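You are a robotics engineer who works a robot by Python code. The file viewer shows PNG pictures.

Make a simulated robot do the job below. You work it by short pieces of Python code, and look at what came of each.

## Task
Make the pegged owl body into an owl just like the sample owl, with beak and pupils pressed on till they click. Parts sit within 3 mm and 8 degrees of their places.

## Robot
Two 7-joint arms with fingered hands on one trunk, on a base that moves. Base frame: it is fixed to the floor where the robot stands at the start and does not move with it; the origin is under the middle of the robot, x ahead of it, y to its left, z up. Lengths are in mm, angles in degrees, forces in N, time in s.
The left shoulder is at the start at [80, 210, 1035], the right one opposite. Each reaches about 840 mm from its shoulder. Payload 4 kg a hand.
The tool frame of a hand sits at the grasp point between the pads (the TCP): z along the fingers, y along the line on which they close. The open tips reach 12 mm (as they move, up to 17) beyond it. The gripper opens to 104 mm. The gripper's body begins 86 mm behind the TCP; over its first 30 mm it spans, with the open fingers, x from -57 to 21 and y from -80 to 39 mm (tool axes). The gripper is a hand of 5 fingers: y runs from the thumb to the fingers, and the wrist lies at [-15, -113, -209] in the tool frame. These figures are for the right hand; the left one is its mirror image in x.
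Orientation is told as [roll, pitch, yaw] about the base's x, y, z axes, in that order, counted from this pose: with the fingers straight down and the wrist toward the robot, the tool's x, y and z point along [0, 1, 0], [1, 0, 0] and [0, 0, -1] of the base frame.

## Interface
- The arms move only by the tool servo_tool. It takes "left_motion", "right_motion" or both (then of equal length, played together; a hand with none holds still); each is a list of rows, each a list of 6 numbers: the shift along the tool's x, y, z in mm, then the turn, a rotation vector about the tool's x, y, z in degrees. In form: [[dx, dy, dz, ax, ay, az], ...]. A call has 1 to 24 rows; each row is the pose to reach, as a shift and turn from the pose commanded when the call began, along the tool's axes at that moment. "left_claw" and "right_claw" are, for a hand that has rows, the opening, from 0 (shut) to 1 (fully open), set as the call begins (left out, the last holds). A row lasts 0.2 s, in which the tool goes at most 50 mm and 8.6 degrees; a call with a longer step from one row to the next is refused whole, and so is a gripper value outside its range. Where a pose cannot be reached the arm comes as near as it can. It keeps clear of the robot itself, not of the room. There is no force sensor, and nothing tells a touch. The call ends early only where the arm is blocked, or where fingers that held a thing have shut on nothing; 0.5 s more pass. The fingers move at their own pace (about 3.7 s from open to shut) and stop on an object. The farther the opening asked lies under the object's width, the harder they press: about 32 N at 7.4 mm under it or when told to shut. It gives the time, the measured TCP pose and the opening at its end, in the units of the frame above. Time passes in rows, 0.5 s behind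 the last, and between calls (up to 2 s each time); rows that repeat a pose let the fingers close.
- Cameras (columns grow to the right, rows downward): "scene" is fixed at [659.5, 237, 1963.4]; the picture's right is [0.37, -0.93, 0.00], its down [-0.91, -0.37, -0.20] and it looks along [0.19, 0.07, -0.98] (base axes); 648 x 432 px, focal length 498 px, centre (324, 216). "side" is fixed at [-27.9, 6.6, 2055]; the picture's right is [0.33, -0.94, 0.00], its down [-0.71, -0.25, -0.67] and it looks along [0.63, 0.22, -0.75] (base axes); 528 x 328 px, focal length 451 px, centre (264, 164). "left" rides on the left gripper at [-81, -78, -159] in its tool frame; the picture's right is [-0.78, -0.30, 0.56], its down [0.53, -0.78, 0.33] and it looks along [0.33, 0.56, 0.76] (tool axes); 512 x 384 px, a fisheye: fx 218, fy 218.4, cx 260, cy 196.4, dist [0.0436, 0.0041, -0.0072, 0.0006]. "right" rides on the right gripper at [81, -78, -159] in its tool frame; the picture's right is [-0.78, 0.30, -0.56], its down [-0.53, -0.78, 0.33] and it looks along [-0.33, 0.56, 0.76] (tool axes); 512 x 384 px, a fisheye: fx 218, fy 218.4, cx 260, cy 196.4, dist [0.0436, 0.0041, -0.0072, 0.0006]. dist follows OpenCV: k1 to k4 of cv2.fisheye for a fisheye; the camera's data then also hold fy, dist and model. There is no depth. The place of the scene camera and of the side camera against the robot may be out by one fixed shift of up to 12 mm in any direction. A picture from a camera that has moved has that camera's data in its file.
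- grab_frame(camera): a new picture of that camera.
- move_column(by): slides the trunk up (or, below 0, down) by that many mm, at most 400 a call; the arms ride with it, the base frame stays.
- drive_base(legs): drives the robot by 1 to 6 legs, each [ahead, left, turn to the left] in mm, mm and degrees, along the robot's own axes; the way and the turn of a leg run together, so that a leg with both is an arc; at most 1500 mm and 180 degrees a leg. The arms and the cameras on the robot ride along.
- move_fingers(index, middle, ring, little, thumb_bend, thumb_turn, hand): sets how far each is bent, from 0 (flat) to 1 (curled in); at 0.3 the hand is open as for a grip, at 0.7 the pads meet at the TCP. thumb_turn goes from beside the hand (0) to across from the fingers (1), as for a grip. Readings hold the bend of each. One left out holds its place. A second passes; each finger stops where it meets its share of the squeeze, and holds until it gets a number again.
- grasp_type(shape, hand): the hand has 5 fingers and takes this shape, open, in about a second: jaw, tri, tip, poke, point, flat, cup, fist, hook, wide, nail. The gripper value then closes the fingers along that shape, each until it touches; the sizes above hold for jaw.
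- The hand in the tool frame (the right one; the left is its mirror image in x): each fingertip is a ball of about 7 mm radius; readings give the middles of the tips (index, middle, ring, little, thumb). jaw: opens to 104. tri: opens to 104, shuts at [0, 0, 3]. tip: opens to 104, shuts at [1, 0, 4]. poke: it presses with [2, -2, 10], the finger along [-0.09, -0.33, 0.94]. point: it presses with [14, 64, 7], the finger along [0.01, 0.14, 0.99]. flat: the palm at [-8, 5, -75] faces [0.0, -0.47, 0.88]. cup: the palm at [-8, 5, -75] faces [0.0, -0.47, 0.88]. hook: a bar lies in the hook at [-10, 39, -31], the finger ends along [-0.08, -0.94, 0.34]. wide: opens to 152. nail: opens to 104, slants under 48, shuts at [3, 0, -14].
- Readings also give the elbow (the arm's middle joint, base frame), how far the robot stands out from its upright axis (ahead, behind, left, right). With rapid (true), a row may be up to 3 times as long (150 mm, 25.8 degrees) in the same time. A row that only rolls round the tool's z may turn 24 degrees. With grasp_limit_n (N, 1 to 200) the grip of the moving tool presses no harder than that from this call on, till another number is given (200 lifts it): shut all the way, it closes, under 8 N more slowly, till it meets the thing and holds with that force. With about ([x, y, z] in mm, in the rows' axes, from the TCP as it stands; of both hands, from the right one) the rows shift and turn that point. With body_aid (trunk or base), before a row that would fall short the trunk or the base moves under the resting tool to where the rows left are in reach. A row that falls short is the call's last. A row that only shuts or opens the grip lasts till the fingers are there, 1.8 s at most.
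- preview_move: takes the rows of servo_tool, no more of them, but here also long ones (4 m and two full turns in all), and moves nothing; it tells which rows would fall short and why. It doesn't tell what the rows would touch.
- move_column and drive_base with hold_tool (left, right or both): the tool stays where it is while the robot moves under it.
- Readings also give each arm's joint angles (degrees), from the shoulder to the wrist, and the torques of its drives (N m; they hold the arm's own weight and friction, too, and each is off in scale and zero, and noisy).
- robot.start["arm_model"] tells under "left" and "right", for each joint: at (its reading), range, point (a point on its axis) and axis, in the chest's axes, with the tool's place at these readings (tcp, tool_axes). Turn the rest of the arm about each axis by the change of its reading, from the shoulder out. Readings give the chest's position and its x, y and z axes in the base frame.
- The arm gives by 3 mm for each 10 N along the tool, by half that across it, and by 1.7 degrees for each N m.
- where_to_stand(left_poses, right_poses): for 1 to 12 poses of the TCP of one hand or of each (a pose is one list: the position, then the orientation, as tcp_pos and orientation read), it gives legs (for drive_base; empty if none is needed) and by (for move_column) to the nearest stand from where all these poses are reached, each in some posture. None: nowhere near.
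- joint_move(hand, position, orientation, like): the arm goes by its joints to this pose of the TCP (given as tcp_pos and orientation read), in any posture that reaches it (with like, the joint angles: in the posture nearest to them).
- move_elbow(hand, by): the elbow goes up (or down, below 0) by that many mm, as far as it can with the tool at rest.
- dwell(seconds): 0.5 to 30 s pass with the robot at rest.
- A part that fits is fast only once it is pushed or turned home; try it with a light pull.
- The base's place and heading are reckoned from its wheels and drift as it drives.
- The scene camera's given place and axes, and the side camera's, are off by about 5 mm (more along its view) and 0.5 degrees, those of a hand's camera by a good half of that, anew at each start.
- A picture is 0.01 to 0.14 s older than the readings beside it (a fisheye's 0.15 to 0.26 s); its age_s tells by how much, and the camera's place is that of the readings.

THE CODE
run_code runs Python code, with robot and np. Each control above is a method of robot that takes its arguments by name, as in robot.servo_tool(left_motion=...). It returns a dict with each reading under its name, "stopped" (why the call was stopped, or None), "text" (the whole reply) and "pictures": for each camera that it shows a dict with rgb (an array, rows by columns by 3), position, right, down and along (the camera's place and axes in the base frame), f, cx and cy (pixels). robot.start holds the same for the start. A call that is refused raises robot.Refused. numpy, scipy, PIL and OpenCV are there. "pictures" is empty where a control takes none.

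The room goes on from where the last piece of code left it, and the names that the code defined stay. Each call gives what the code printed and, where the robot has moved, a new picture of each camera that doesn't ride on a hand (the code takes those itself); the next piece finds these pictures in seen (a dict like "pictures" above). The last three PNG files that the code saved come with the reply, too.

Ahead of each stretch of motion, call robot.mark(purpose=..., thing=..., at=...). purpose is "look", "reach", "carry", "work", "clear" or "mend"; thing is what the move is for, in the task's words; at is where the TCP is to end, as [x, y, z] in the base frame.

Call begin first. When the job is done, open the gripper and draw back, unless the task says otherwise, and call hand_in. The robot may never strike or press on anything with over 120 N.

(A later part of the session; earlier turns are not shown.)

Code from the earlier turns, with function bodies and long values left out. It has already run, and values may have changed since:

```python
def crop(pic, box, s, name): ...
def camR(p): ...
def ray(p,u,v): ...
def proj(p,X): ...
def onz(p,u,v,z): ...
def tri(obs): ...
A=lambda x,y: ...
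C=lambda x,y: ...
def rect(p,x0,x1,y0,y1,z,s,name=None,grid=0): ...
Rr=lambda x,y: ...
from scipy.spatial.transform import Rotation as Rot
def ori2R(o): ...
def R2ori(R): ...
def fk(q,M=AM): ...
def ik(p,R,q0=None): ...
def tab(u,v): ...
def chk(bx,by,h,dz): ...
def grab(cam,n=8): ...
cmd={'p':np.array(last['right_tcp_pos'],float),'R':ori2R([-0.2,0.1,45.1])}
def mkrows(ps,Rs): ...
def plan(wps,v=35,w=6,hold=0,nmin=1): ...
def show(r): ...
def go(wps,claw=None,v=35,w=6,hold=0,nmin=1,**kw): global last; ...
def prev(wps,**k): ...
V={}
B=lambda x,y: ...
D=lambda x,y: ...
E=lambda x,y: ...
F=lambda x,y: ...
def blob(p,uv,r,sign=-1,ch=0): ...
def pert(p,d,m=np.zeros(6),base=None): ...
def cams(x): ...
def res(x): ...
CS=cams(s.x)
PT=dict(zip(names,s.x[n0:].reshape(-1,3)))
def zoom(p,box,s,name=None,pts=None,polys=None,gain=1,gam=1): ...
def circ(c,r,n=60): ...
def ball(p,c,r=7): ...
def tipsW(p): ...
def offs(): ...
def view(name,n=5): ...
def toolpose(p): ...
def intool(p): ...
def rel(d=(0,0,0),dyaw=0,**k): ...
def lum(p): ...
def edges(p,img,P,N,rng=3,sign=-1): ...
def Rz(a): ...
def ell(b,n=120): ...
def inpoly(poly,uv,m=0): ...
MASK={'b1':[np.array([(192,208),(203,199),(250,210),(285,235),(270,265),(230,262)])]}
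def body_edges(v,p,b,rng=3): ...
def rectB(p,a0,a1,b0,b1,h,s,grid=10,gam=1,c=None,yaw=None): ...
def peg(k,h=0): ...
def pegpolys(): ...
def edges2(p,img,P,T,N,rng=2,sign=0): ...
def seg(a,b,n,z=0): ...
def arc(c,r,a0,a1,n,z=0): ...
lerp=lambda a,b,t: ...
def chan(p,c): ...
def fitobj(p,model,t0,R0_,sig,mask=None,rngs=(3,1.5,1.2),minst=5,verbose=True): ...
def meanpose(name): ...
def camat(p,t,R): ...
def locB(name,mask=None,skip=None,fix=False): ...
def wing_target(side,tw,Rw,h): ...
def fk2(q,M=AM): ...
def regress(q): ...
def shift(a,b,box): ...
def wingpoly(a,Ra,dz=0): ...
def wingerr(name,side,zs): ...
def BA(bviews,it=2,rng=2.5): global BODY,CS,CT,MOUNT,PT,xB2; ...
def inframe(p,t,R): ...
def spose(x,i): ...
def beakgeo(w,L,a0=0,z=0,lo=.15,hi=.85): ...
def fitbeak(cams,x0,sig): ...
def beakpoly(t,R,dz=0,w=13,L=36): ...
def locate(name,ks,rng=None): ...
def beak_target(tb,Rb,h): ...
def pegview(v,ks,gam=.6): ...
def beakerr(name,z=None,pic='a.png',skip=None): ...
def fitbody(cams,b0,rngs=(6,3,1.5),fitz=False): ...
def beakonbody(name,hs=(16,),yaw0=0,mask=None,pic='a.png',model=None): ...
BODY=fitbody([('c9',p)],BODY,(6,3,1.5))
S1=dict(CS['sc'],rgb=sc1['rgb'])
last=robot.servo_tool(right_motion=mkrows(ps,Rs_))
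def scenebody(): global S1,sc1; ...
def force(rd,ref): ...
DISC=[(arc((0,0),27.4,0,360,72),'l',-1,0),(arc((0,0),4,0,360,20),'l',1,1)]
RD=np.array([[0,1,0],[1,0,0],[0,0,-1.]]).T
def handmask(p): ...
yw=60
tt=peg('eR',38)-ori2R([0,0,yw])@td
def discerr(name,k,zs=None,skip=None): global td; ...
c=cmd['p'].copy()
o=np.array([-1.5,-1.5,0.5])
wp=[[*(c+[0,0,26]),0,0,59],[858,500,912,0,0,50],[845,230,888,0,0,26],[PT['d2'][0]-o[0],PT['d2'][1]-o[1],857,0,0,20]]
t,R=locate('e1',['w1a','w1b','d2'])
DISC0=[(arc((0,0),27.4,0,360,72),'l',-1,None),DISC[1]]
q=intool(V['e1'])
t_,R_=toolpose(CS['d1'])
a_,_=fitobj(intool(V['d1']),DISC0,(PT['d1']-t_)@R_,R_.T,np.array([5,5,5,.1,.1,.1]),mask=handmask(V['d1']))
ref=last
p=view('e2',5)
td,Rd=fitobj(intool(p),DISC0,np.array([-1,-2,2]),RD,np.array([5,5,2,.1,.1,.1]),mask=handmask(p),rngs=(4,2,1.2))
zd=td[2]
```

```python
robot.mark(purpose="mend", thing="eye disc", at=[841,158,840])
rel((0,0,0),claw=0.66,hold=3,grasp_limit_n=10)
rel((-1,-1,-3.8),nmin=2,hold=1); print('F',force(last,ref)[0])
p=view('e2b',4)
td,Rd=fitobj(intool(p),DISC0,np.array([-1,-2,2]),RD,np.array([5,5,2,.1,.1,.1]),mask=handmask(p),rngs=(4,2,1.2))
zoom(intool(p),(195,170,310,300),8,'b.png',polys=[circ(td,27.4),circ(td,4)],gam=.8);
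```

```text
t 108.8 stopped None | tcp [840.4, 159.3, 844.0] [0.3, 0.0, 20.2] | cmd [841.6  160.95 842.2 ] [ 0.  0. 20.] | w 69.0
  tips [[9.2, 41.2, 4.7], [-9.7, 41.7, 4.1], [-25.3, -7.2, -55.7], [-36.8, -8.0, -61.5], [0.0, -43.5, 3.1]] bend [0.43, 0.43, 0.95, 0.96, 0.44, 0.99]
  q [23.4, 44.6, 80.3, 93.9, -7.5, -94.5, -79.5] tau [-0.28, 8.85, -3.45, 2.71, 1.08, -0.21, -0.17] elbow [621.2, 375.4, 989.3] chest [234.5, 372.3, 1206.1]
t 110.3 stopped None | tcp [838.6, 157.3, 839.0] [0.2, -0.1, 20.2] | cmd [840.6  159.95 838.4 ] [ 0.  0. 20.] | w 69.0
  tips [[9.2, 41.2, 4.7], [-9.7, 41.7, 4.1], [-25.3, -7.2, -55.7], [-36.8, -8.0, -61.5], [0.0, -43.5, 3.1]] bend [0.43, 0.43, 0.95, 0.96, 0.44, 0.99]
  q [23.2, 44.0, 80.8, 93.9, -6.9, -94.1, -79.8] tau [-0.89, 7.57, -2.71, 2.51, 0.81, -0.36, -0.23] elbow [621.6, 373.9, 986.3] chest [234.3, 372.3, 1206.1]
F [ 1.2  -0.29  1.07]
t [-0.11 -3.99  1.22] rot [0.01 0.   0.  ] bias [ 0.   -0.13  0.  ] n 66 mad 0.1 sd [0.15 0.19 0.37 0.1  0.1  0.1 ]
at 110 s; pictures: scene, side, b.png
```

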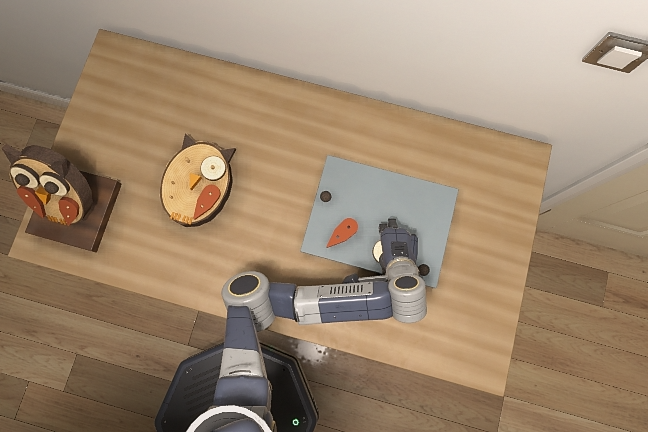

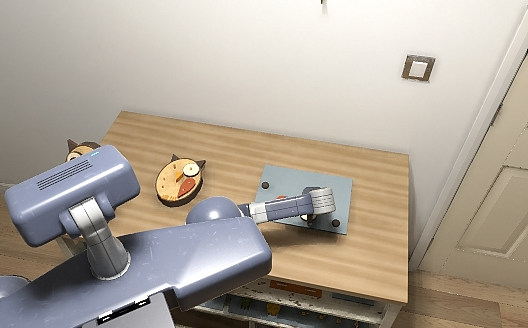

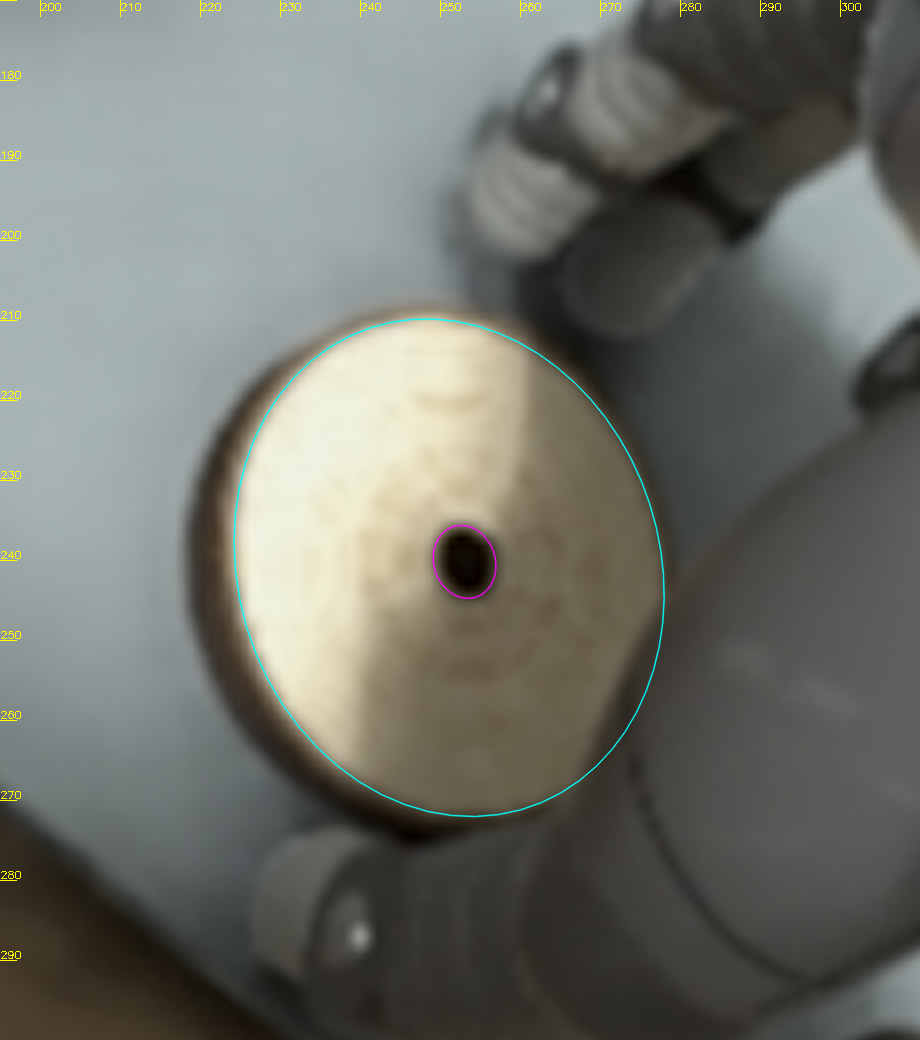

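```python
rel((-1,-0.3,0),claw=0.0,grasp_limit_n=8,hold=4); print('F',force(last,ref)[0])
p=view('e2c',5)
td,Rd=fitobj(intool(p),DISC0,np.array([-1,-3,1.5]),RD,np.array([5,5,1,.1,.1,.1]),mask=handmask(p),rngs=(4,2,1.2)); zd=td[2]
zoom(intool(p),(195,170,310,300),8,'b.png',polys=[circ(td,27.4),circ(td,4)],gam=.8)
assert last['right_gripper_width']>46 and -1<zd<3.5
yw=8; tt=peg('eL',37)-ori2R([0,0,yw])@td; print(tt)
robot.mark(purpose="carry", thing="eye disc", at=[float(tt[0]),float(tt[1]),865])
c=cmd['p'].copy(); o=np.array([-0.5,-2.7,0.3])
go([[*(c+[0,0,22]),0,0,20]],v=9)
assert last['right_gripper_width']>45
go([[848,350,905,0,0,16],[*(tt-o+[0,-50,12]),0,0,yw+1],[*(tt-o),0,0,yw]],v=32,w=5,hold=2)
e=discerr('e3','eL')
```

```text
t 111.7 stopped None | tcp [838.8, 157.4, 839.8] [0.3, 0.0, 20.2] | cmd [839.6  159.65 838.4 ] [ 0.  0. 20.] | w 51.8
  tips [[8.9, 31.7, 4.8], [-9.5, 32.8, 3.9], [-24.5, -6.4, -58.0], [-36.1, -8.1, -65.9], [-0.4, -33.9, 2.5]] bend [0.51, 0.5, 0.97, 0.98, 0.5, 1.0]
  q [23.4, 44.1, 80.7, 93.8, -7.0, -94.2, -79.8] tau [-0.3, 8.3, -3.35, 2.34, 0.99, -0.18, -0.18] elbow [621.6, 373.9, 986.3] chest [234.4, 372.3, 1206.1]
F [0.2  0.04 0.44]
t [-0.31 -1.77  1.51] rot [-0.   -0.01  0.  ] bias [ 0.   -0.02  0.  ] n 53 mad 0.11 sd [0.17 0.21 0.4  0.1  0.1  0.1 ]
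[859.77 654.23 892.46]
t 112.6 stopped None | tcp [838.9, 157.1, 859.8] [0.3, 0.0, 20.2] | cmd [839.6  159.65 860.4 ] [ 0.  0. 20.] | w 50.4
  tips [[8.9, 31.7, 4.8], [-9.5, 32.8, 3.9], [-24.9, -5.5, -63.9], [-35.6, -6.8, -69.3], [-0.4, -33.9, 2.5]] bend [0.51, 0.5, 1.0, 1.0, 0.5, 1.0]
  q [24.1, 46.3, 79.2, 95.8, -9.2, -97.2, -79.4] tau [-0.03, 9.25, -3.41, 2.43, 0.98, -0.26, -0.18] elbow [632.8, 373.2, 996.5] chest [234.5, 372.3, 1206.3]
t 117.1 stopped None | tcp [858.1, 657.3, 891.6] [0.2, 0.0, 8.4] | cmd [860.27 656.93 892.16] [0. 0. 8.] | w 50.3
  tips [[8.9, 31.7, 4.8], [-9.5, 32.8, 3.9], [-24.7, -4.5, -64.4], [-37.4, -5.1, -71.2], [-0.4, -33.9, 2.5]] bend [0.51, 0.5, 1.0, 1.0, 0.5, 1.0]
  q [-35.4, 62.0, 69.9, 68.2, -63.8, -59.8, 12.6] tau [-0.26, 12.32, -4.34, 2.38, 0.15, 0.54, -0.26] elbow [460.6, 540.8, 1059.9] chest [233.2, 374.1, 1204.9]
e3 d [ 0.54 -0.08 -0.8   0.   -0.04 -0.02] n 48 mad 0.1 sd [0.3  0.2  0.28] tool [859.21 656.31 891.08] [ 0.09 -0.06  8.37]
t [-0.41 -1.87  1.51] rot [0.01 0.01 0.  ] bias [-0.18 -0.09  0.  ] n 54 mad 0.18 sd [0.08 0.08 0.05 0.1  0.1  0.1 ]
err [-0.64  1.97 35.61]
t [ 0.38 -2.73 -0.28] rot [0.38 0.64 0.  ] bias [-0.32 -0.1   0.  ] n 53 mad 0.13 sd [1.   0.95 2.09 0.66 0.7  0.1 ]
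at 117 s; pictures: scene, side, b.png, a.png
```

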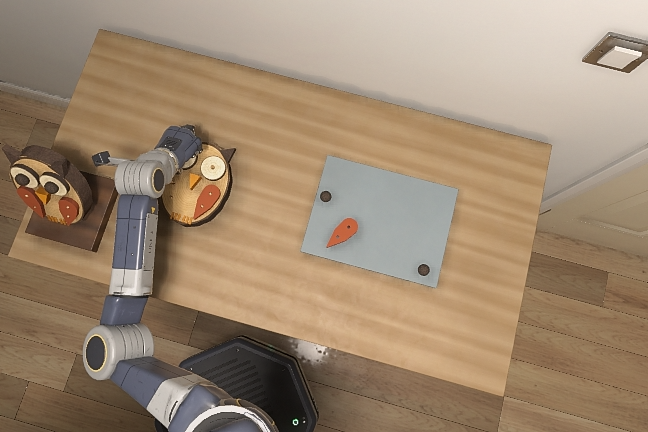

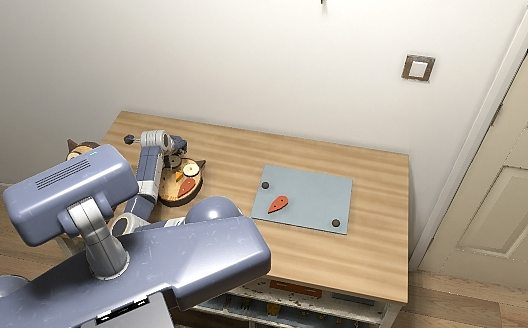

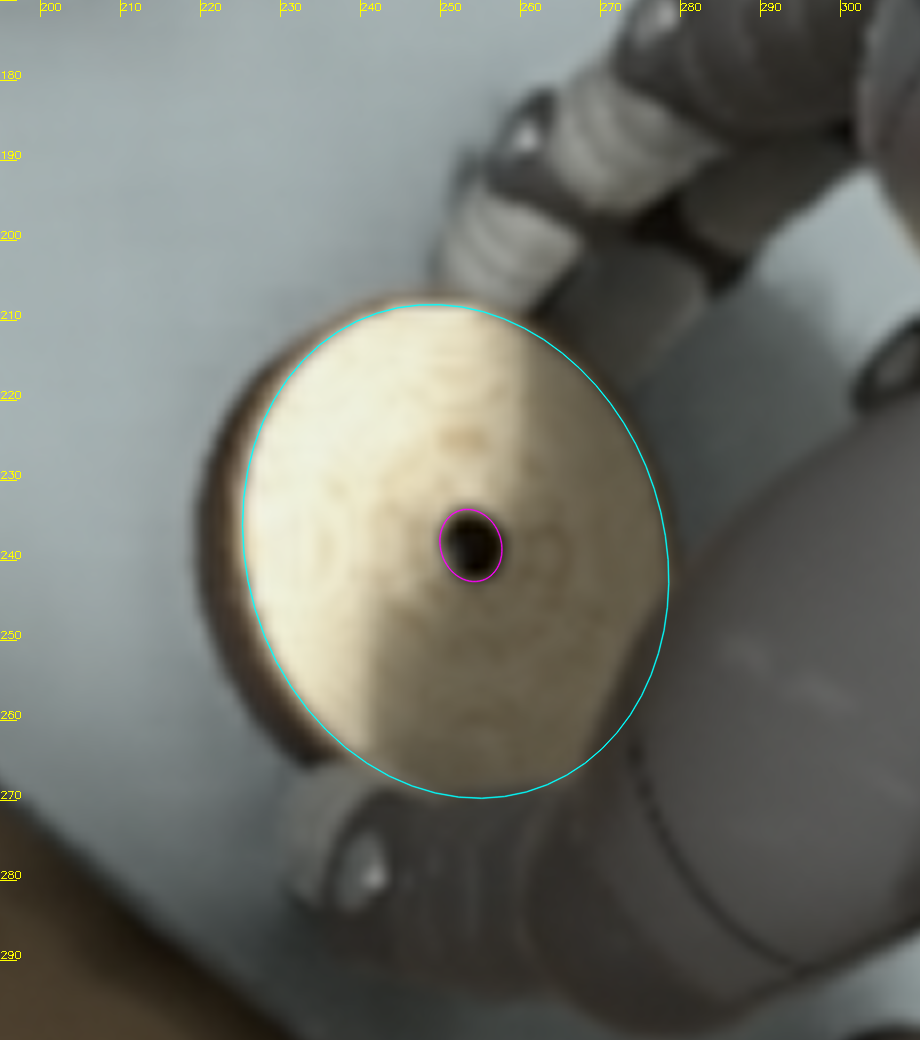

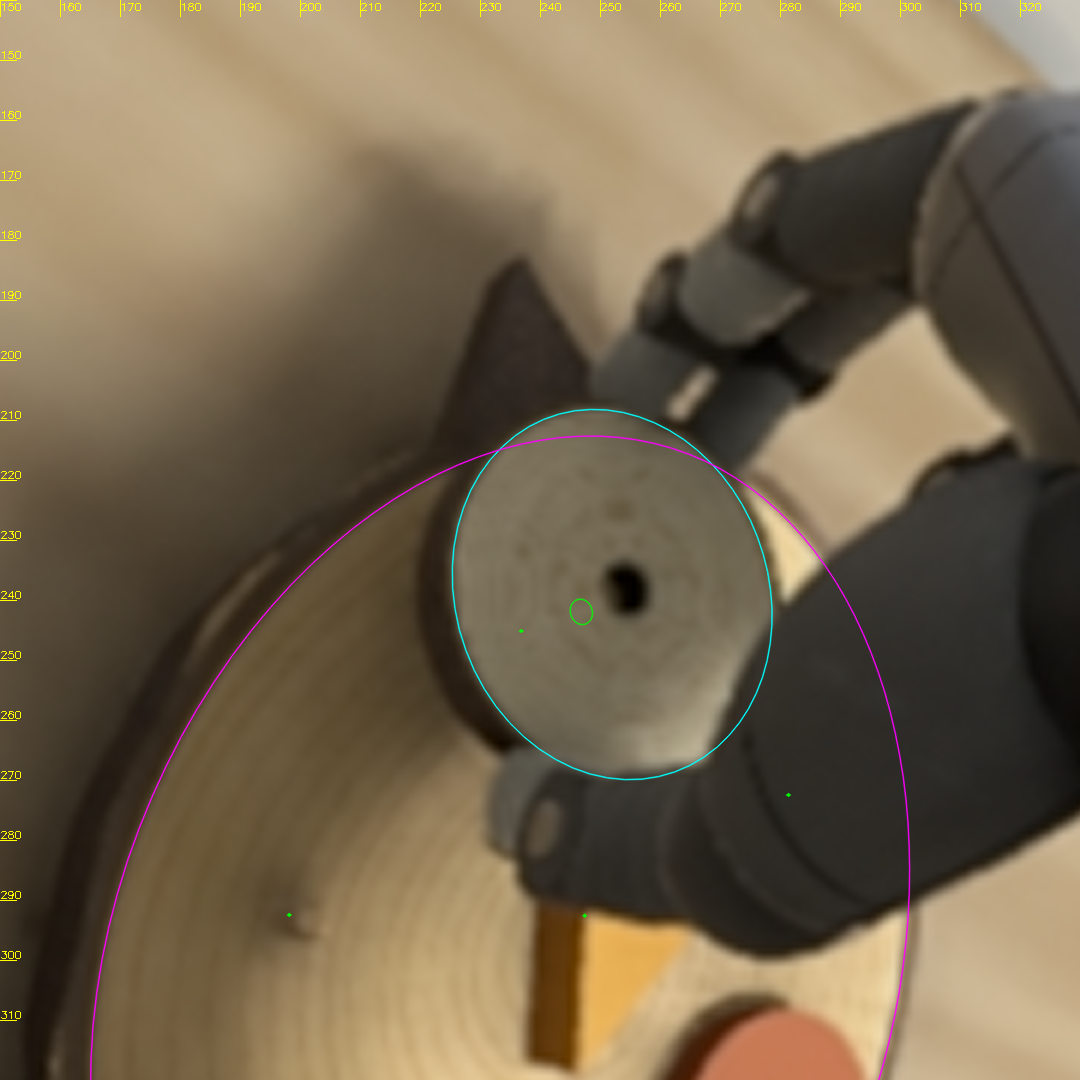

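```python
rel((-e[0],-e[1],-4.5),v=3,hold=2); ref=last
e=discerr('e4','eL')
```

```text
t 118.4 stopped None | tcp [859.5, 653.9, 889.6] [0.1, 0.0, 7.7] | cmd [860.92 654.96 887.66] [0. 0. 8.] | w 50.3
  tips [[8.9, 31.7, 4.8], [-9.5, 32.8, 3.9], [-24.7, -4.5, -64.4], [-37.4, -5.1, -71.2], [-0.4, -33.9, 2.5]] bend [0.51, 0.5, 1.0, 1.0, 0.5, 1.0]
  q [-35.1, 61.7, 69.9, 67.9, -63.9, -59.6, 13.2] tau [-0.25, 13.07, -4.43, 2.21, 0.09, 0.47, -0.22] elbow [462.4, 538.3, 1061.5] chest [233.2, 374.2, 1204.9]
e4 d [ 1.39  0.32 -0.98  0.01 -0.03 -0.01] n 47 mad 0.09 sd [0.29 0.2  0.28] tool [860.87 653.8  888.32] [ 0.05 -0.03  7.76]
t [-0.39 -1.87  1.51] rot [0.02 0.01 0.  ] bias [-0.17 -0.09  0.  ] n 54 mad 0.17 sd [0.08 0.08 0.05 0.1  0.1  0.1 ]
err [ 1.01 -0.51 32.85]
t [ 0.47 -2.79 -0.43] rot [0.69 0.41 0.  ] bias [-0.33 -0.09  0.  ] n 54 mad 0.17 sd [1.02 0.97 2.12 0.69 0.69 0.1 ]
at 118 s; pictures: scene, side, a.png
```

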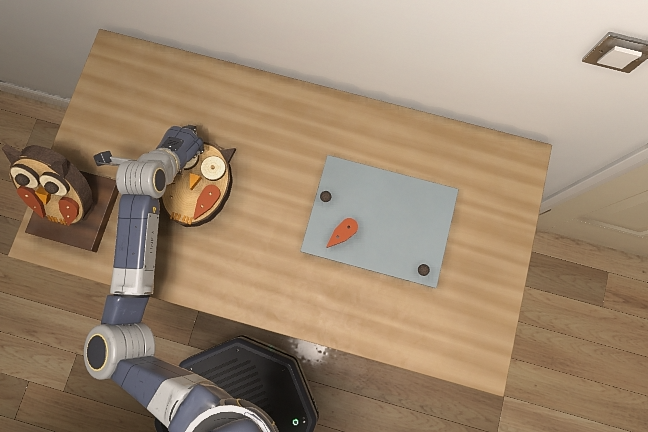

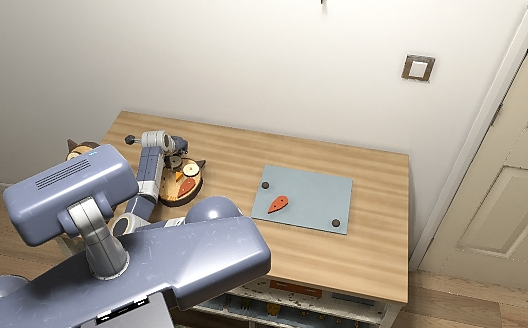

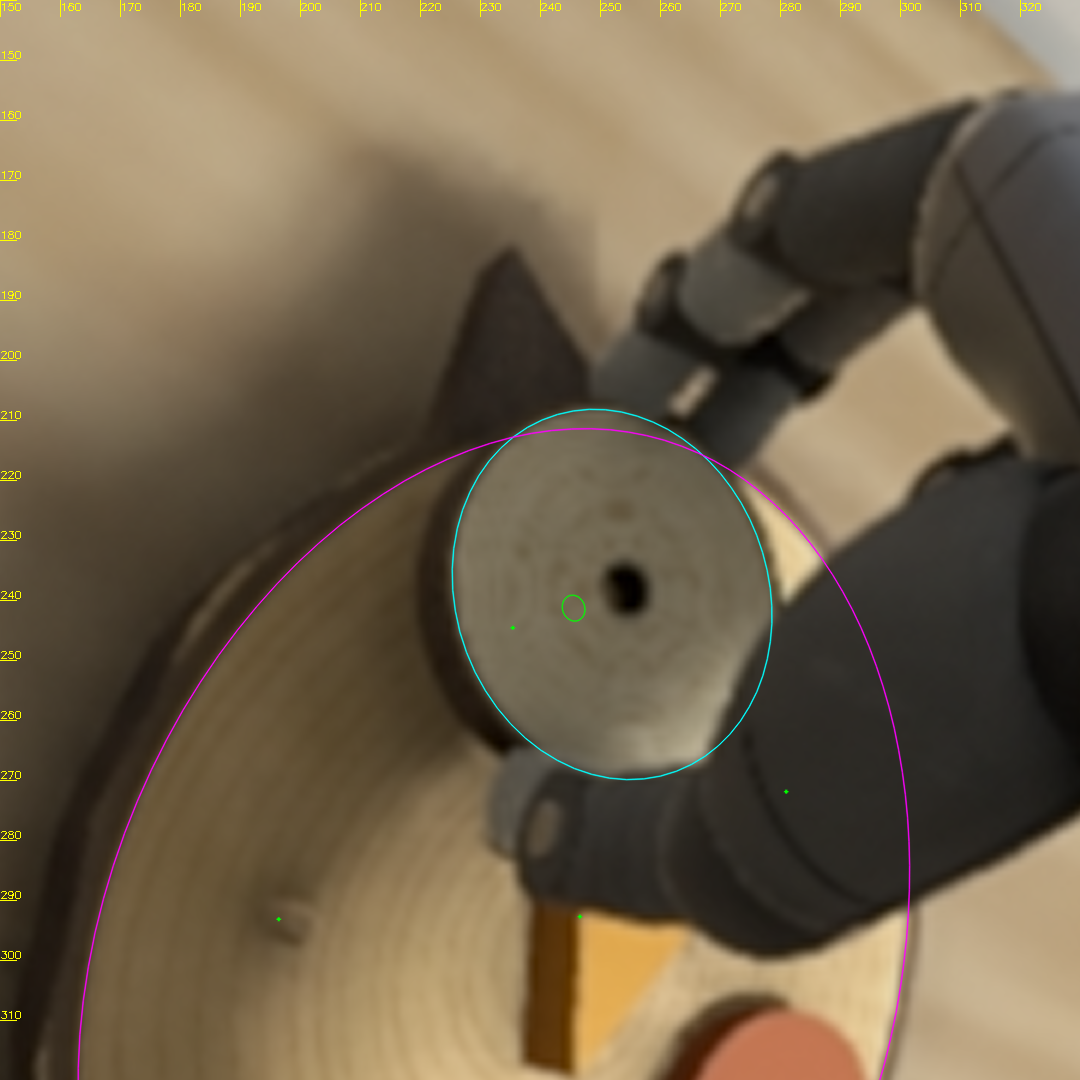

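```python
o=R2ori(cmd['R']); c=cmd['p'].copy()
go([[*(c+[-0.7,0.3,-1.5]),*o],[*(c+[-0.7,0.3,-9.5]),*o]],v=2.5,hold=1); F=force(last,ref)[0]; print('F',F)
e=discerr('e5','eL')
if abs(F[2])<2 and e[2]<25.5:
    rel((-e[0]*.5,-e[1]*.5,-(e[2]-9.7)),v=4,hold=1); print('F',force(last,ref)[0])
    e=discerr('e6','eL')
```

```text
t 119.7 stopped None | tcp [860.5, 654.0, 880.1] [0.1, -0.2, 8.0] | cmd [860.22 655.26 878.16] [0. 0. 8.] | w 50.4
  tips [[9.1, 31.6, 3.6], [-9.5, 32.8, 3.9], [-24.7, -4.5, -64.4], [-37.4, -5.1, -71.2], [-0.4, -33.9, 2.5]] bend [0.51, 0.5, 1.0, 1.0, 0.5, 1.0]
  q [-35.2, 60.7, 70.1, 67.6, -63.4, -58.7, 13.7] tau [-0.46, 10.98, -3.36, 1.91, 0.1, 0.12, -0.24] elbow [463.8, 535.0, 1053.1] chest [233.0, 374.1, 1204.9]
F [-0.19  0.22  3.47]
e5 d [ 0.56 -0.71  0.95 -0.01 -0.03 -0.01] n 43 mad 0.0 sd [0.27 0.19 0.28] tool [860.29 652.9  881.56] [ 0.03 -0.16  7.95]
t [-2.43 -0.3   1.51] rot [ 0.06  0.02 -0.  ] bias [-0.43 -0.28  0.  ] n 43 mad 0.28 sd [0.12 0.11 0.05 0.12 0.1  0.1 ]
err [ 2.27 -3.22 26.1 ]
t [ 0.06 -2.81 -2.86] rot [5.96 2.43 0.  ] bias [-0.52 -0.24  0.  ] n 51 mad 0.21 sd [1.4  1.31 2.83 0.74 0.7  0.1 ]
at 120 s; pictures: scene, side, a.png
```

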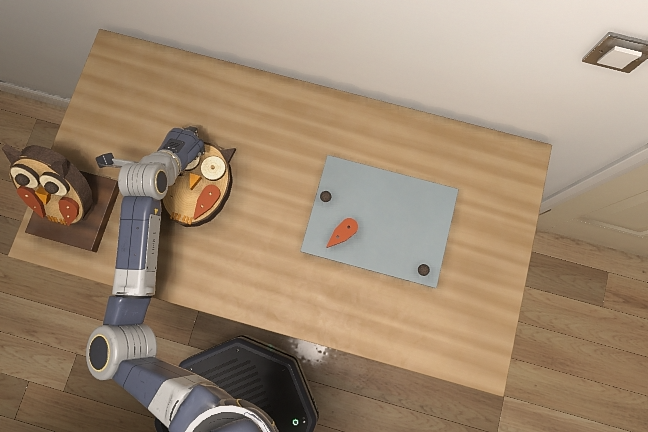

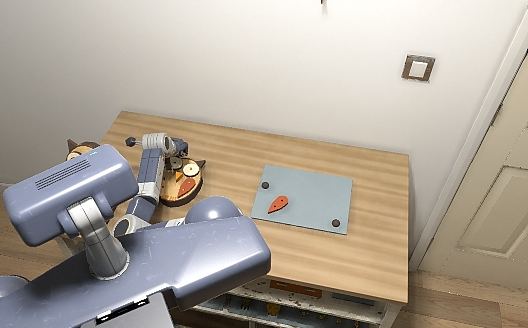

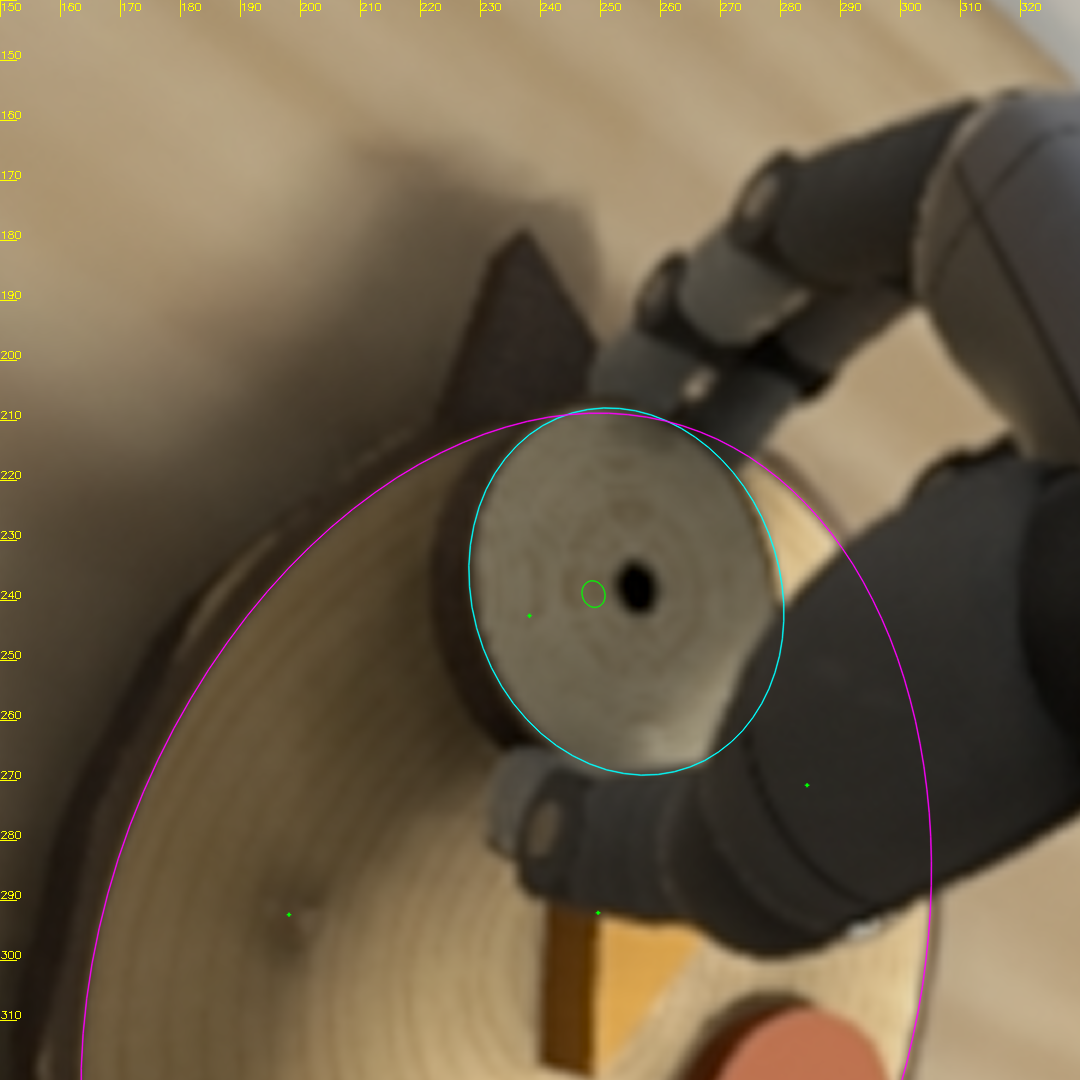

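```python
DISC1=[(arc((0,0),27.55,0,360,72),'l',-1,None),(arc((0,0),4,0,360,20),'l',1,1),(arc((0,0),28.9,50,190,24,-8),'l',1,2)]
def disc6(name,k,t0,R0_=RD):
    t,R=toolpose(CS[name]); q=intool(V[name])
    a,Ra=fitobj(q,DISC1,t0,R0_,np.array([5,5,4,10,10,.1]),mask=handmask(V[name]),minst=2.5,rngs=(2.5,1.5,1.2,1.2))
    print(name,'top',t+R@a-peg(k),'bottom',t+R@(a+Ra@[0,0,-8])-peg(k),'normal',np.degrees(R@Ra[:,2])[:2]); return a,Ra
for v in ('e3','e4'): disc6(v,'eL',td)
a,Ra=disc6('e5','eL',np.array([-.8,-2,-1.5]),RD@Rot.from_rotvec([7,2,0],degrees=True).as_matrix())
t,R=toolpose(CS['e5'])
kp=peg('k',16)+Rz(BODY[3])@[9.15,0,0]
zoom(CS['e5'],(150,195,315,384),6,'a.png',polys=[circ([0,0,0],27.5)@(R@Ra).T+t+R@a,ell(BODY)[0],beakpoly(kp,Rz(BODY[3])),circ([0,0,-8],28.9)@(R@Ra).T+t+R@a],pts=[peg(j,10) for j in ('La','Lb','Ra','Rb')],gam=.6);
bs=scenebody()
```

```text
t [-0.8  -1.68  2.08] rot [ 0.43  0.71 -0.  ] bias [-0.   -0.04  0.54] n 69 mad 0.17 sd [0.33 0.4  0.81 0.62 0.64 0.1 ]
e3 top [-0.39  1.61 35.04] bottom [-0.5   1.66 27.04] normal [ 0.72 -0.42]
t [-0.7  -1.81  1.89] rot [0.51 0.82 0.  ] bias [ 0.   -0.03  0.46] n 71 mad 0.19 sd [0.33 0.41 0.81 0.64 0.65 0.1 ]
e4 top [ 1.11 -0.81 32.47] bottom [ 0.99 -0.75 24.47] normal [ 0.86 -0.45]
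t [-1.48 -1.57  0.07] rot [-1.07  1.02  0.  ] bias [-0.   -0.16  0.8 ] n 68 mad 0.2 sd [0.37 0.45 0.85 0.61 0.6  0.1 ]
e5 top [ 0.87 -2.46 27.53] bottom [ 0.36 -1.69 19.59] normal [ 3.65 -5.49]
body [817.03 618.51 853.95   5.13  94.67  72.98] n 73 mad 0.11694700406932157
at 120 s; pictures: a.png
```

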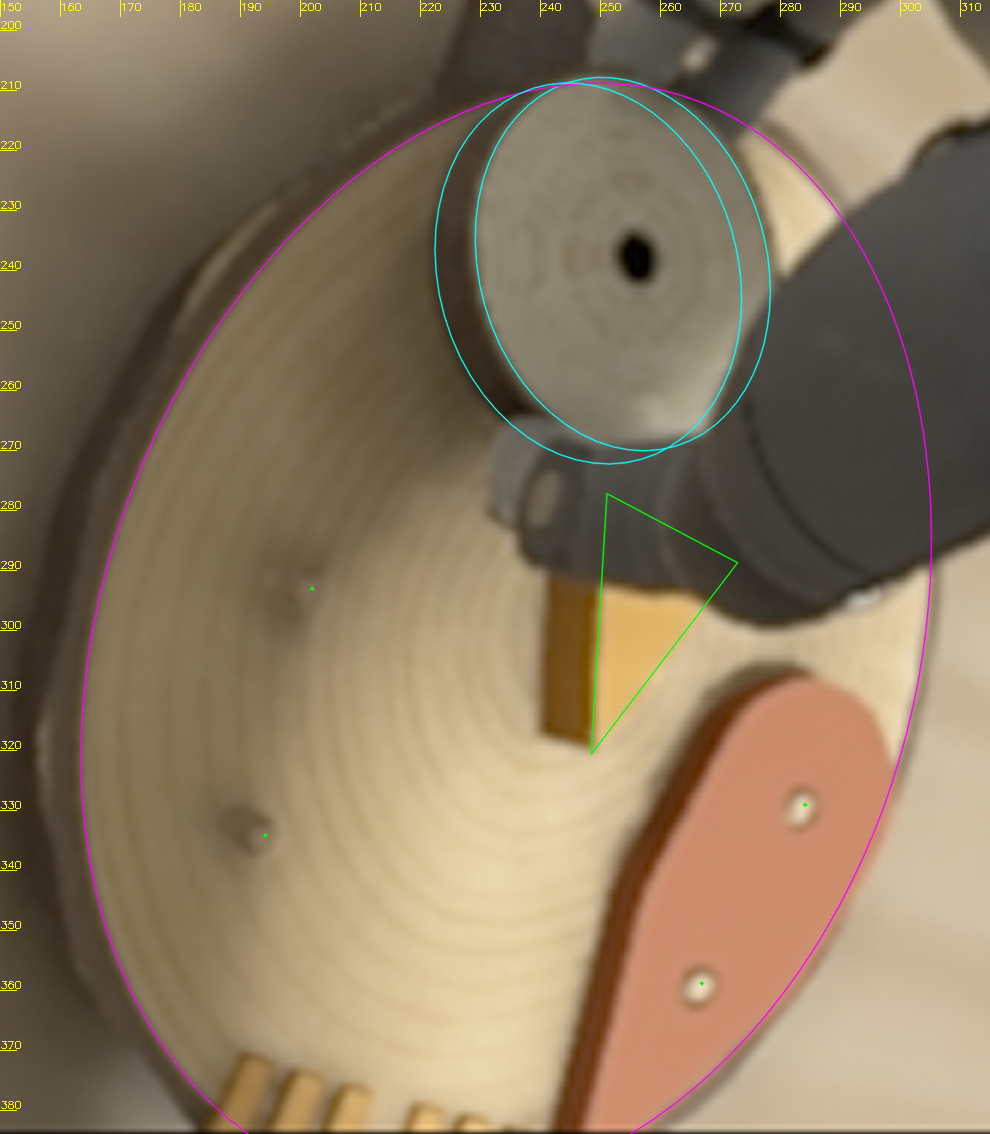

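```python
def tiltmove(nrm_deg,piv_tool,d,n=3,hold=2):
    # turn the hand so that a normal leaning by nrm_deg (x,y) becomes upright, about a tool point; then shift by d
    global last
    c=cmd['p'].copy(); Rc=cmd['R'].copy(); piv=c+Rc@piv_tool; rv=np.array([nrm_deg[1],-nrm_deg[0],0.])
    us=list(np.arange(1,n+1)/n)+[1]*hold
    Rs_=[Rot.from_rotvec(rv*u,degrees=True).as_matrix()@Rc for u in us]
    ps=[piv+np.array([d[0]*u,d[1]*u,d[2]*min(1,1.6*u)])-R_@piv_tool for u,R_ in zip(us,Rs_)]
    last=robot.servo_tool(right_motion=mkrows(ps,Rs_)); cmd['p']=ps[-1]; cmd['R']=Rs_[-1]; show(last)
robot.mark(purpose="mend", thing="eye disc", at=[860,654,866])
tiltmove((2.5,-4.5),a+Ra@[0,0,-8],(-0.4,1.2,5))
ref=last
p=view('e6',5); t,R=locB('e6',MASK['e5']); a,Ra=disc6('e6','eL',a,Ra)
zoom(CS['e6'],(190,180,310,310),7,'a.png',polys=[circ([0,0,0],27.5)@(R@Ra).T+t+R@a],gam=.6);
```

```text
t 120.8 stopped None | tcp [858.0, 654.7, 884.6] [-4.5, -2.0, 8.0] | cmd [859.47 657.09 883.14] [-4.81 -1.85  8.08] | w 50.4
  tips [[9.2, 32.5, 3.2], [-9.5, 32.8, 3.9], [-24.5, -3.4, -65.3], [-37.4, -5.1, -71.2], [1.0, -34.1, 3.4]] bend [0.51, 0.5, 1.0, 1.0, 0.5, 1.0]
  q [-36.1, 60.0, 67.3, 66.0, -68.6, -59.3, 17.4] tau [0.05, 13.15, -4.15, 2.22, 0.01, 0.46, -0.21] elbow [457.8, 534.4, 1048.1] chest [233.2, 374.2, 1204.9]
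e6 d [ 1.16 -0.37 -0.79 -0.   -0.07 -0.02] n 41 mad 0.02 sd [0.35 0.19 0.33] tool [858.62 654.01 883.56] [-4.55 -2.03  8.01]
t [-1.99 -1.6  -1.33] rot [2.97 0.31 0.  ] bias [-0.   -0.16  0.54] n 60 mad 0.25 sd [0.41 0.48 0.91 0.61 0.58 0.1 ]
e6 top [-0.82 -1.76 31.03] bottom [-1.08 -1.18 23.05] normal [ 1.89 -4.13]
at 121 s; pictures: scene, side, a.png
```

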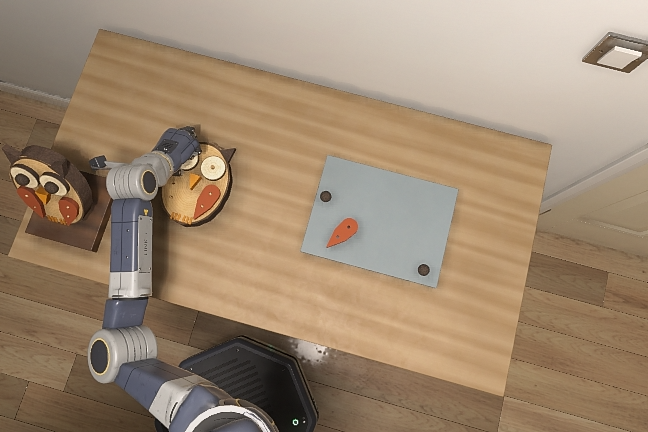

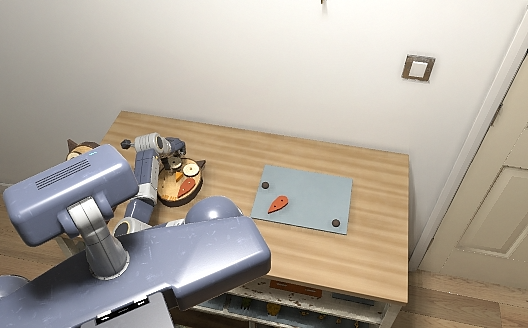

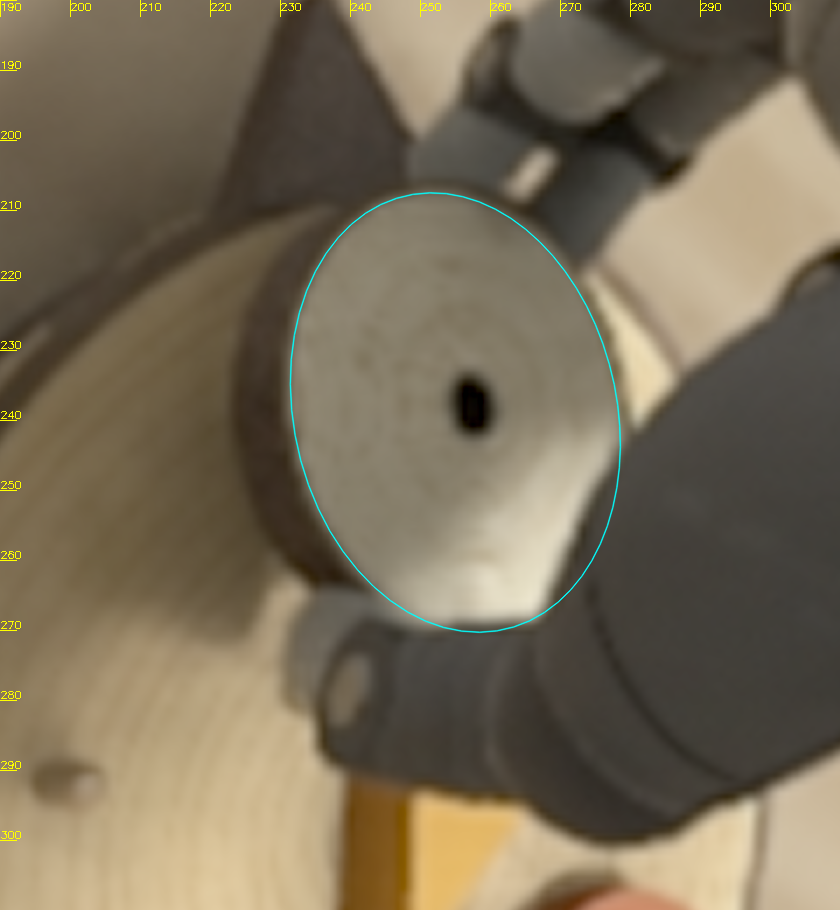

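```python
tiltmove((1.0,-2.5),a+Ra@[0,0,-8],(0.9,1.4,-1.0),n=2,hold=3)
ref=last
p=view('e7',5); t,R=locB('e7',MASK['e5']); a,Ra=disc6('e7','eL',a,Ra)
zoom(CS['e7'],(190,180,310,310),7,'a.png',polys=[circ([0,0,0],27.5)@(R@Ra).T+t+R@a],gam=.6);
```

```text
t 121.9 stopped None | tcp [859.3, 656.4, 884.7] [-7.5, -2.6, 8.1] | cmd [860.25 658.78 882.09] [-7.42 -2.48  8.18] | w 50.4
  tips [[9.2, 32.5, 3.2], [-9.5, 32.8, 3.9], [-24.5, -3.4, -65.3], [-37.4, -5.1, -71.2], [1.0, -34.1, 3.4]] bend [0.51, 0.5, 1.0, 1.0, 0.5, 1.0]
  q [-35.6, 59.9, 65.5, 63.4, -72.0, -60.0, 20.0] tau [-0.14, 12.76, -4.22, 2.46, -0.09, 0.42, -0.2] elbow [460.0, 533.5, 1046.3] chest [233.2, 374.2, 1204.9]
e7 d [ 0.71 -0.07 -1.68  0.02 -0.05 -0.01] n 39 mad 0.09 sd [0.29 0.2  0.4 ] tool [859.99 655.96 882.6 ] [-7.56 -2.61  8.06]
t [-2.42 -1.24 -0.84] rot [-0.48 -0.62 -0.  ] bias [ 0.   -0.18  0.84] n 59 mad 0.2 sd [0.4  0.47 0.88 0.64 0.54 0.1 ]
e7 top [ 0.97 -0.16 29.74] bottom [ 0.94 -0.05 21.74] normal [ 0.21 -0.85]
at 122 s; pictures: scene, side, a.png
```

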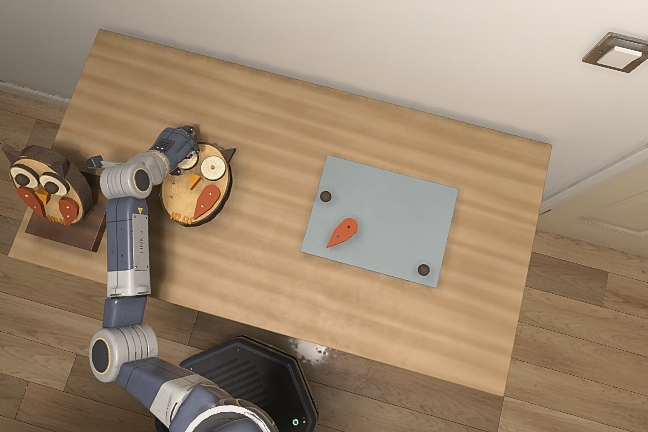

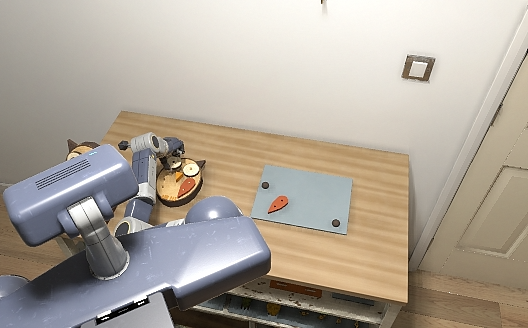

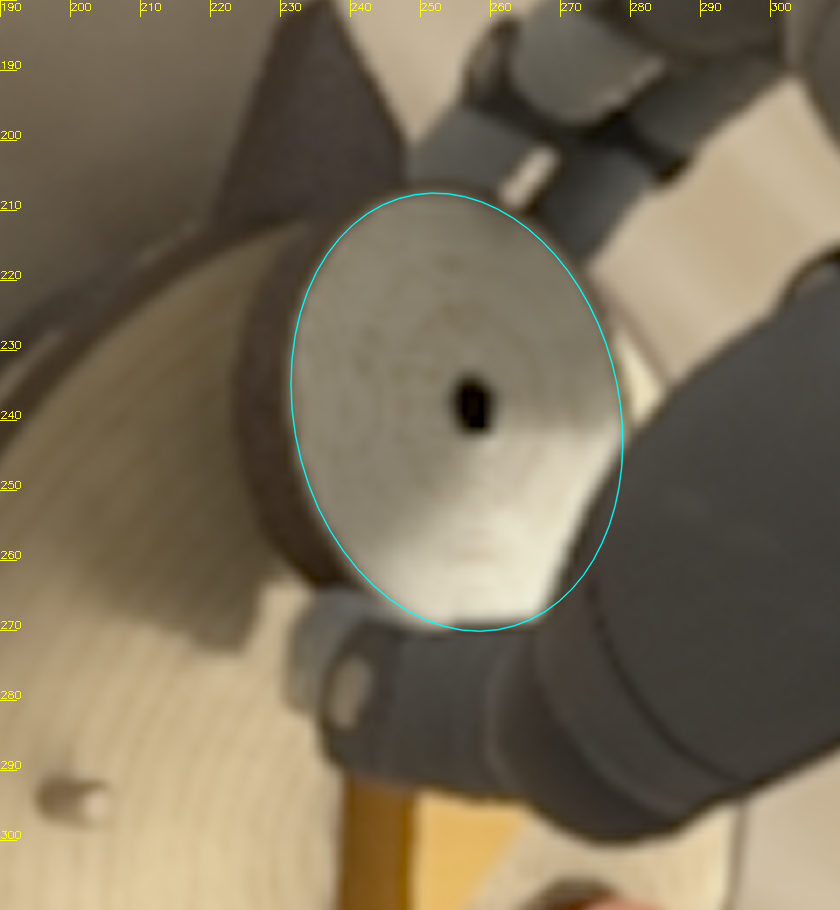

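```python
rel((-0.6,0.3,-5),v=2,hold=2); F=force(last,ref)[0]; print('F',F)
p=view('e8',5); t,R=locB('e8',MASK['e5']); a,Ra=disc6('e8','eL',a,Ra)
zoom(CS['e8'],(190,180,310,310),7,'a.png',polys=[circ([0,0,0],27.5)@(R@Ra).T+t+R@a],gam=.6);
```

```text
t 123.0 stopped None | tcp [857.0, 656.4, 879.4] [-7.5, -2.6, 8.1] | cmd [859.65 659.08 877.09] [-7.42 -2.48  8.18] | w 50.4
  tips [[9.5, 30.9, 4.3], [-9.5, 32.8, 3.9], [-24.5, -3.4, -65.3], [-37.4, -5.1, -71.2], [-1.4, -33.8, 3.4]] bend [0.51, 0.5, 1.0, 1.0, 0.51, 1.0]
  q [-35.8, 59.3, 65.6, 63.3, -71.8, -59.6, 20.5] tau [-0.39, 12.7, -4.15, 2.38, -0.13, 0.26, -0.2] elbow [459.0, 533.8, 1044.3] chest [233.3, 374.2, 1204.9]
F [ 0.8   0.36 -0.23]
e8 d [ 1.69  0.01 -1.72  0.03 -0.06 -0.01] n 38 mad 0.09 sd [0.32 0.21 0.43] tool [858.43 656.09 877.39] [-7.53 -2.63  8.08]
t [-2.73 -1.73 -1.5 ] rot [0.81 0.91 0.  ] bias [ 0.   -0.18  0.59] n 57 mad 0.21 sd [0.46 0.51 0.97 0.66 0.61 0.1 ]
e8 top [-1.07 -0.32 25.19] bottom [-1.24 -0.1  17.2 ] normal [ 1.2  -1.56]
at 123 s; pictures: scene, side, a.png
```

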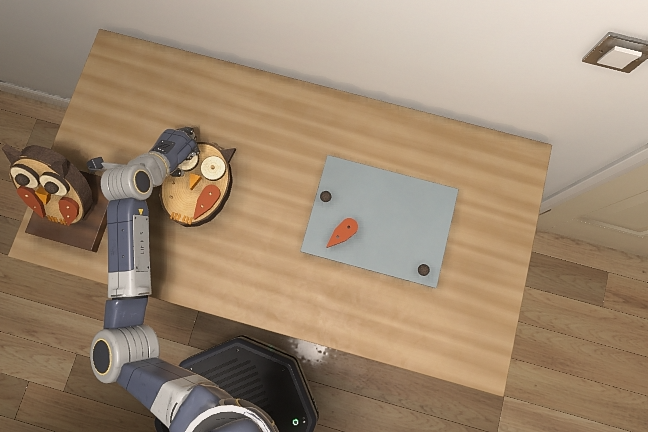

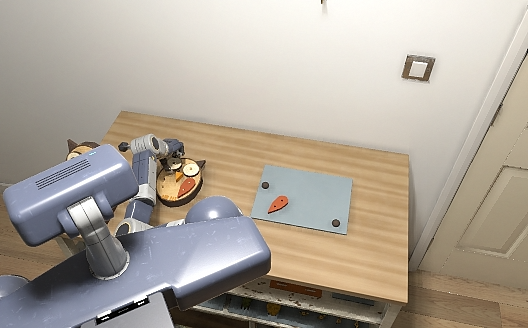

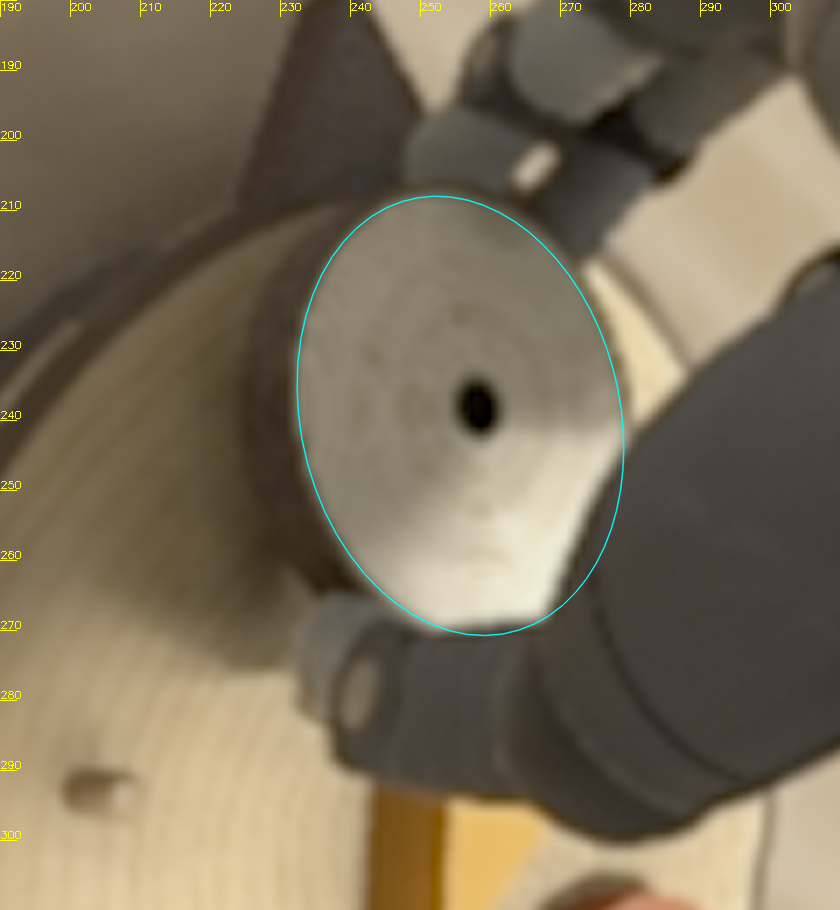

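```python
robot.mark(purpose="carry", thing="eye disc", at=[859,656,867])
c=cmd['p'].copy()
go([[*(c+[0.8,0,-6]),-7,-2,8.1],[*(c+[0.9,-0.2,-10.8]),-6,-1.2,8.1]],v=3,hold=1); F=force(last,ref)[0]; print('F',F)
p=view('e9',4); t,R=locB('e9',MASK['e5']); a,Ra=disc6('e9','eL',a,Ra)
zoom(CS['e9'],(190,180,310,310),7,'a.png',gam=.6);
```

```text
t 124.4 stopped None | tcp [858.9, 657.4, 868.2] [-5.9, -1.1, 7.9] | cmd [860.55 658.88 866.29] [-6.  -1.2  8.1] | w 50.8
  tips [[9.5, 30.9, 4.3], [-9.5, 32.8, 3.9], [-24.5, -3.4, -65.3], [-37.4, -5.1, -71.2], [-0.2, -33.7, 3.3]] bend [0.51, 0.5, 1.0, 1.0, 0.51, 1.0]
  q [-34.8, 59.1, 66.6, 62.4, -69.9, -58.9, 19.9] tau [-0.19, 12.44, -4.04, 2.18, 0.16, 0.53, -0.16] elbow [462.9, 531.9, 1045.4] chest [233.1, 374.1, 1204.9]
F [-0.77 -1.04  1.43]
e9 d [ 0.09 -0.43 -1.3  -0.   -0.04 -0.02] n 33 mad 0.01 sd [0.26 0.26 0.66] tool [859.06 655.97 867.72] [-6.04 -1.21  7.87]
t [-2.04 -1.76 -1.67] rot [ 1.22 -1.02  0.  ] bias [ 0.   -0.02  0.73] n 51 mad 0.18 sd [0.45 0.52 1.   0.65 0.56 0.1 ]
e9 top [-0.52  0.21 15.61] bottom [-0.8   0.79  7.64] normal [ 1.97 -4.19]
at 124 s; pictures: scene, side, a.png
```

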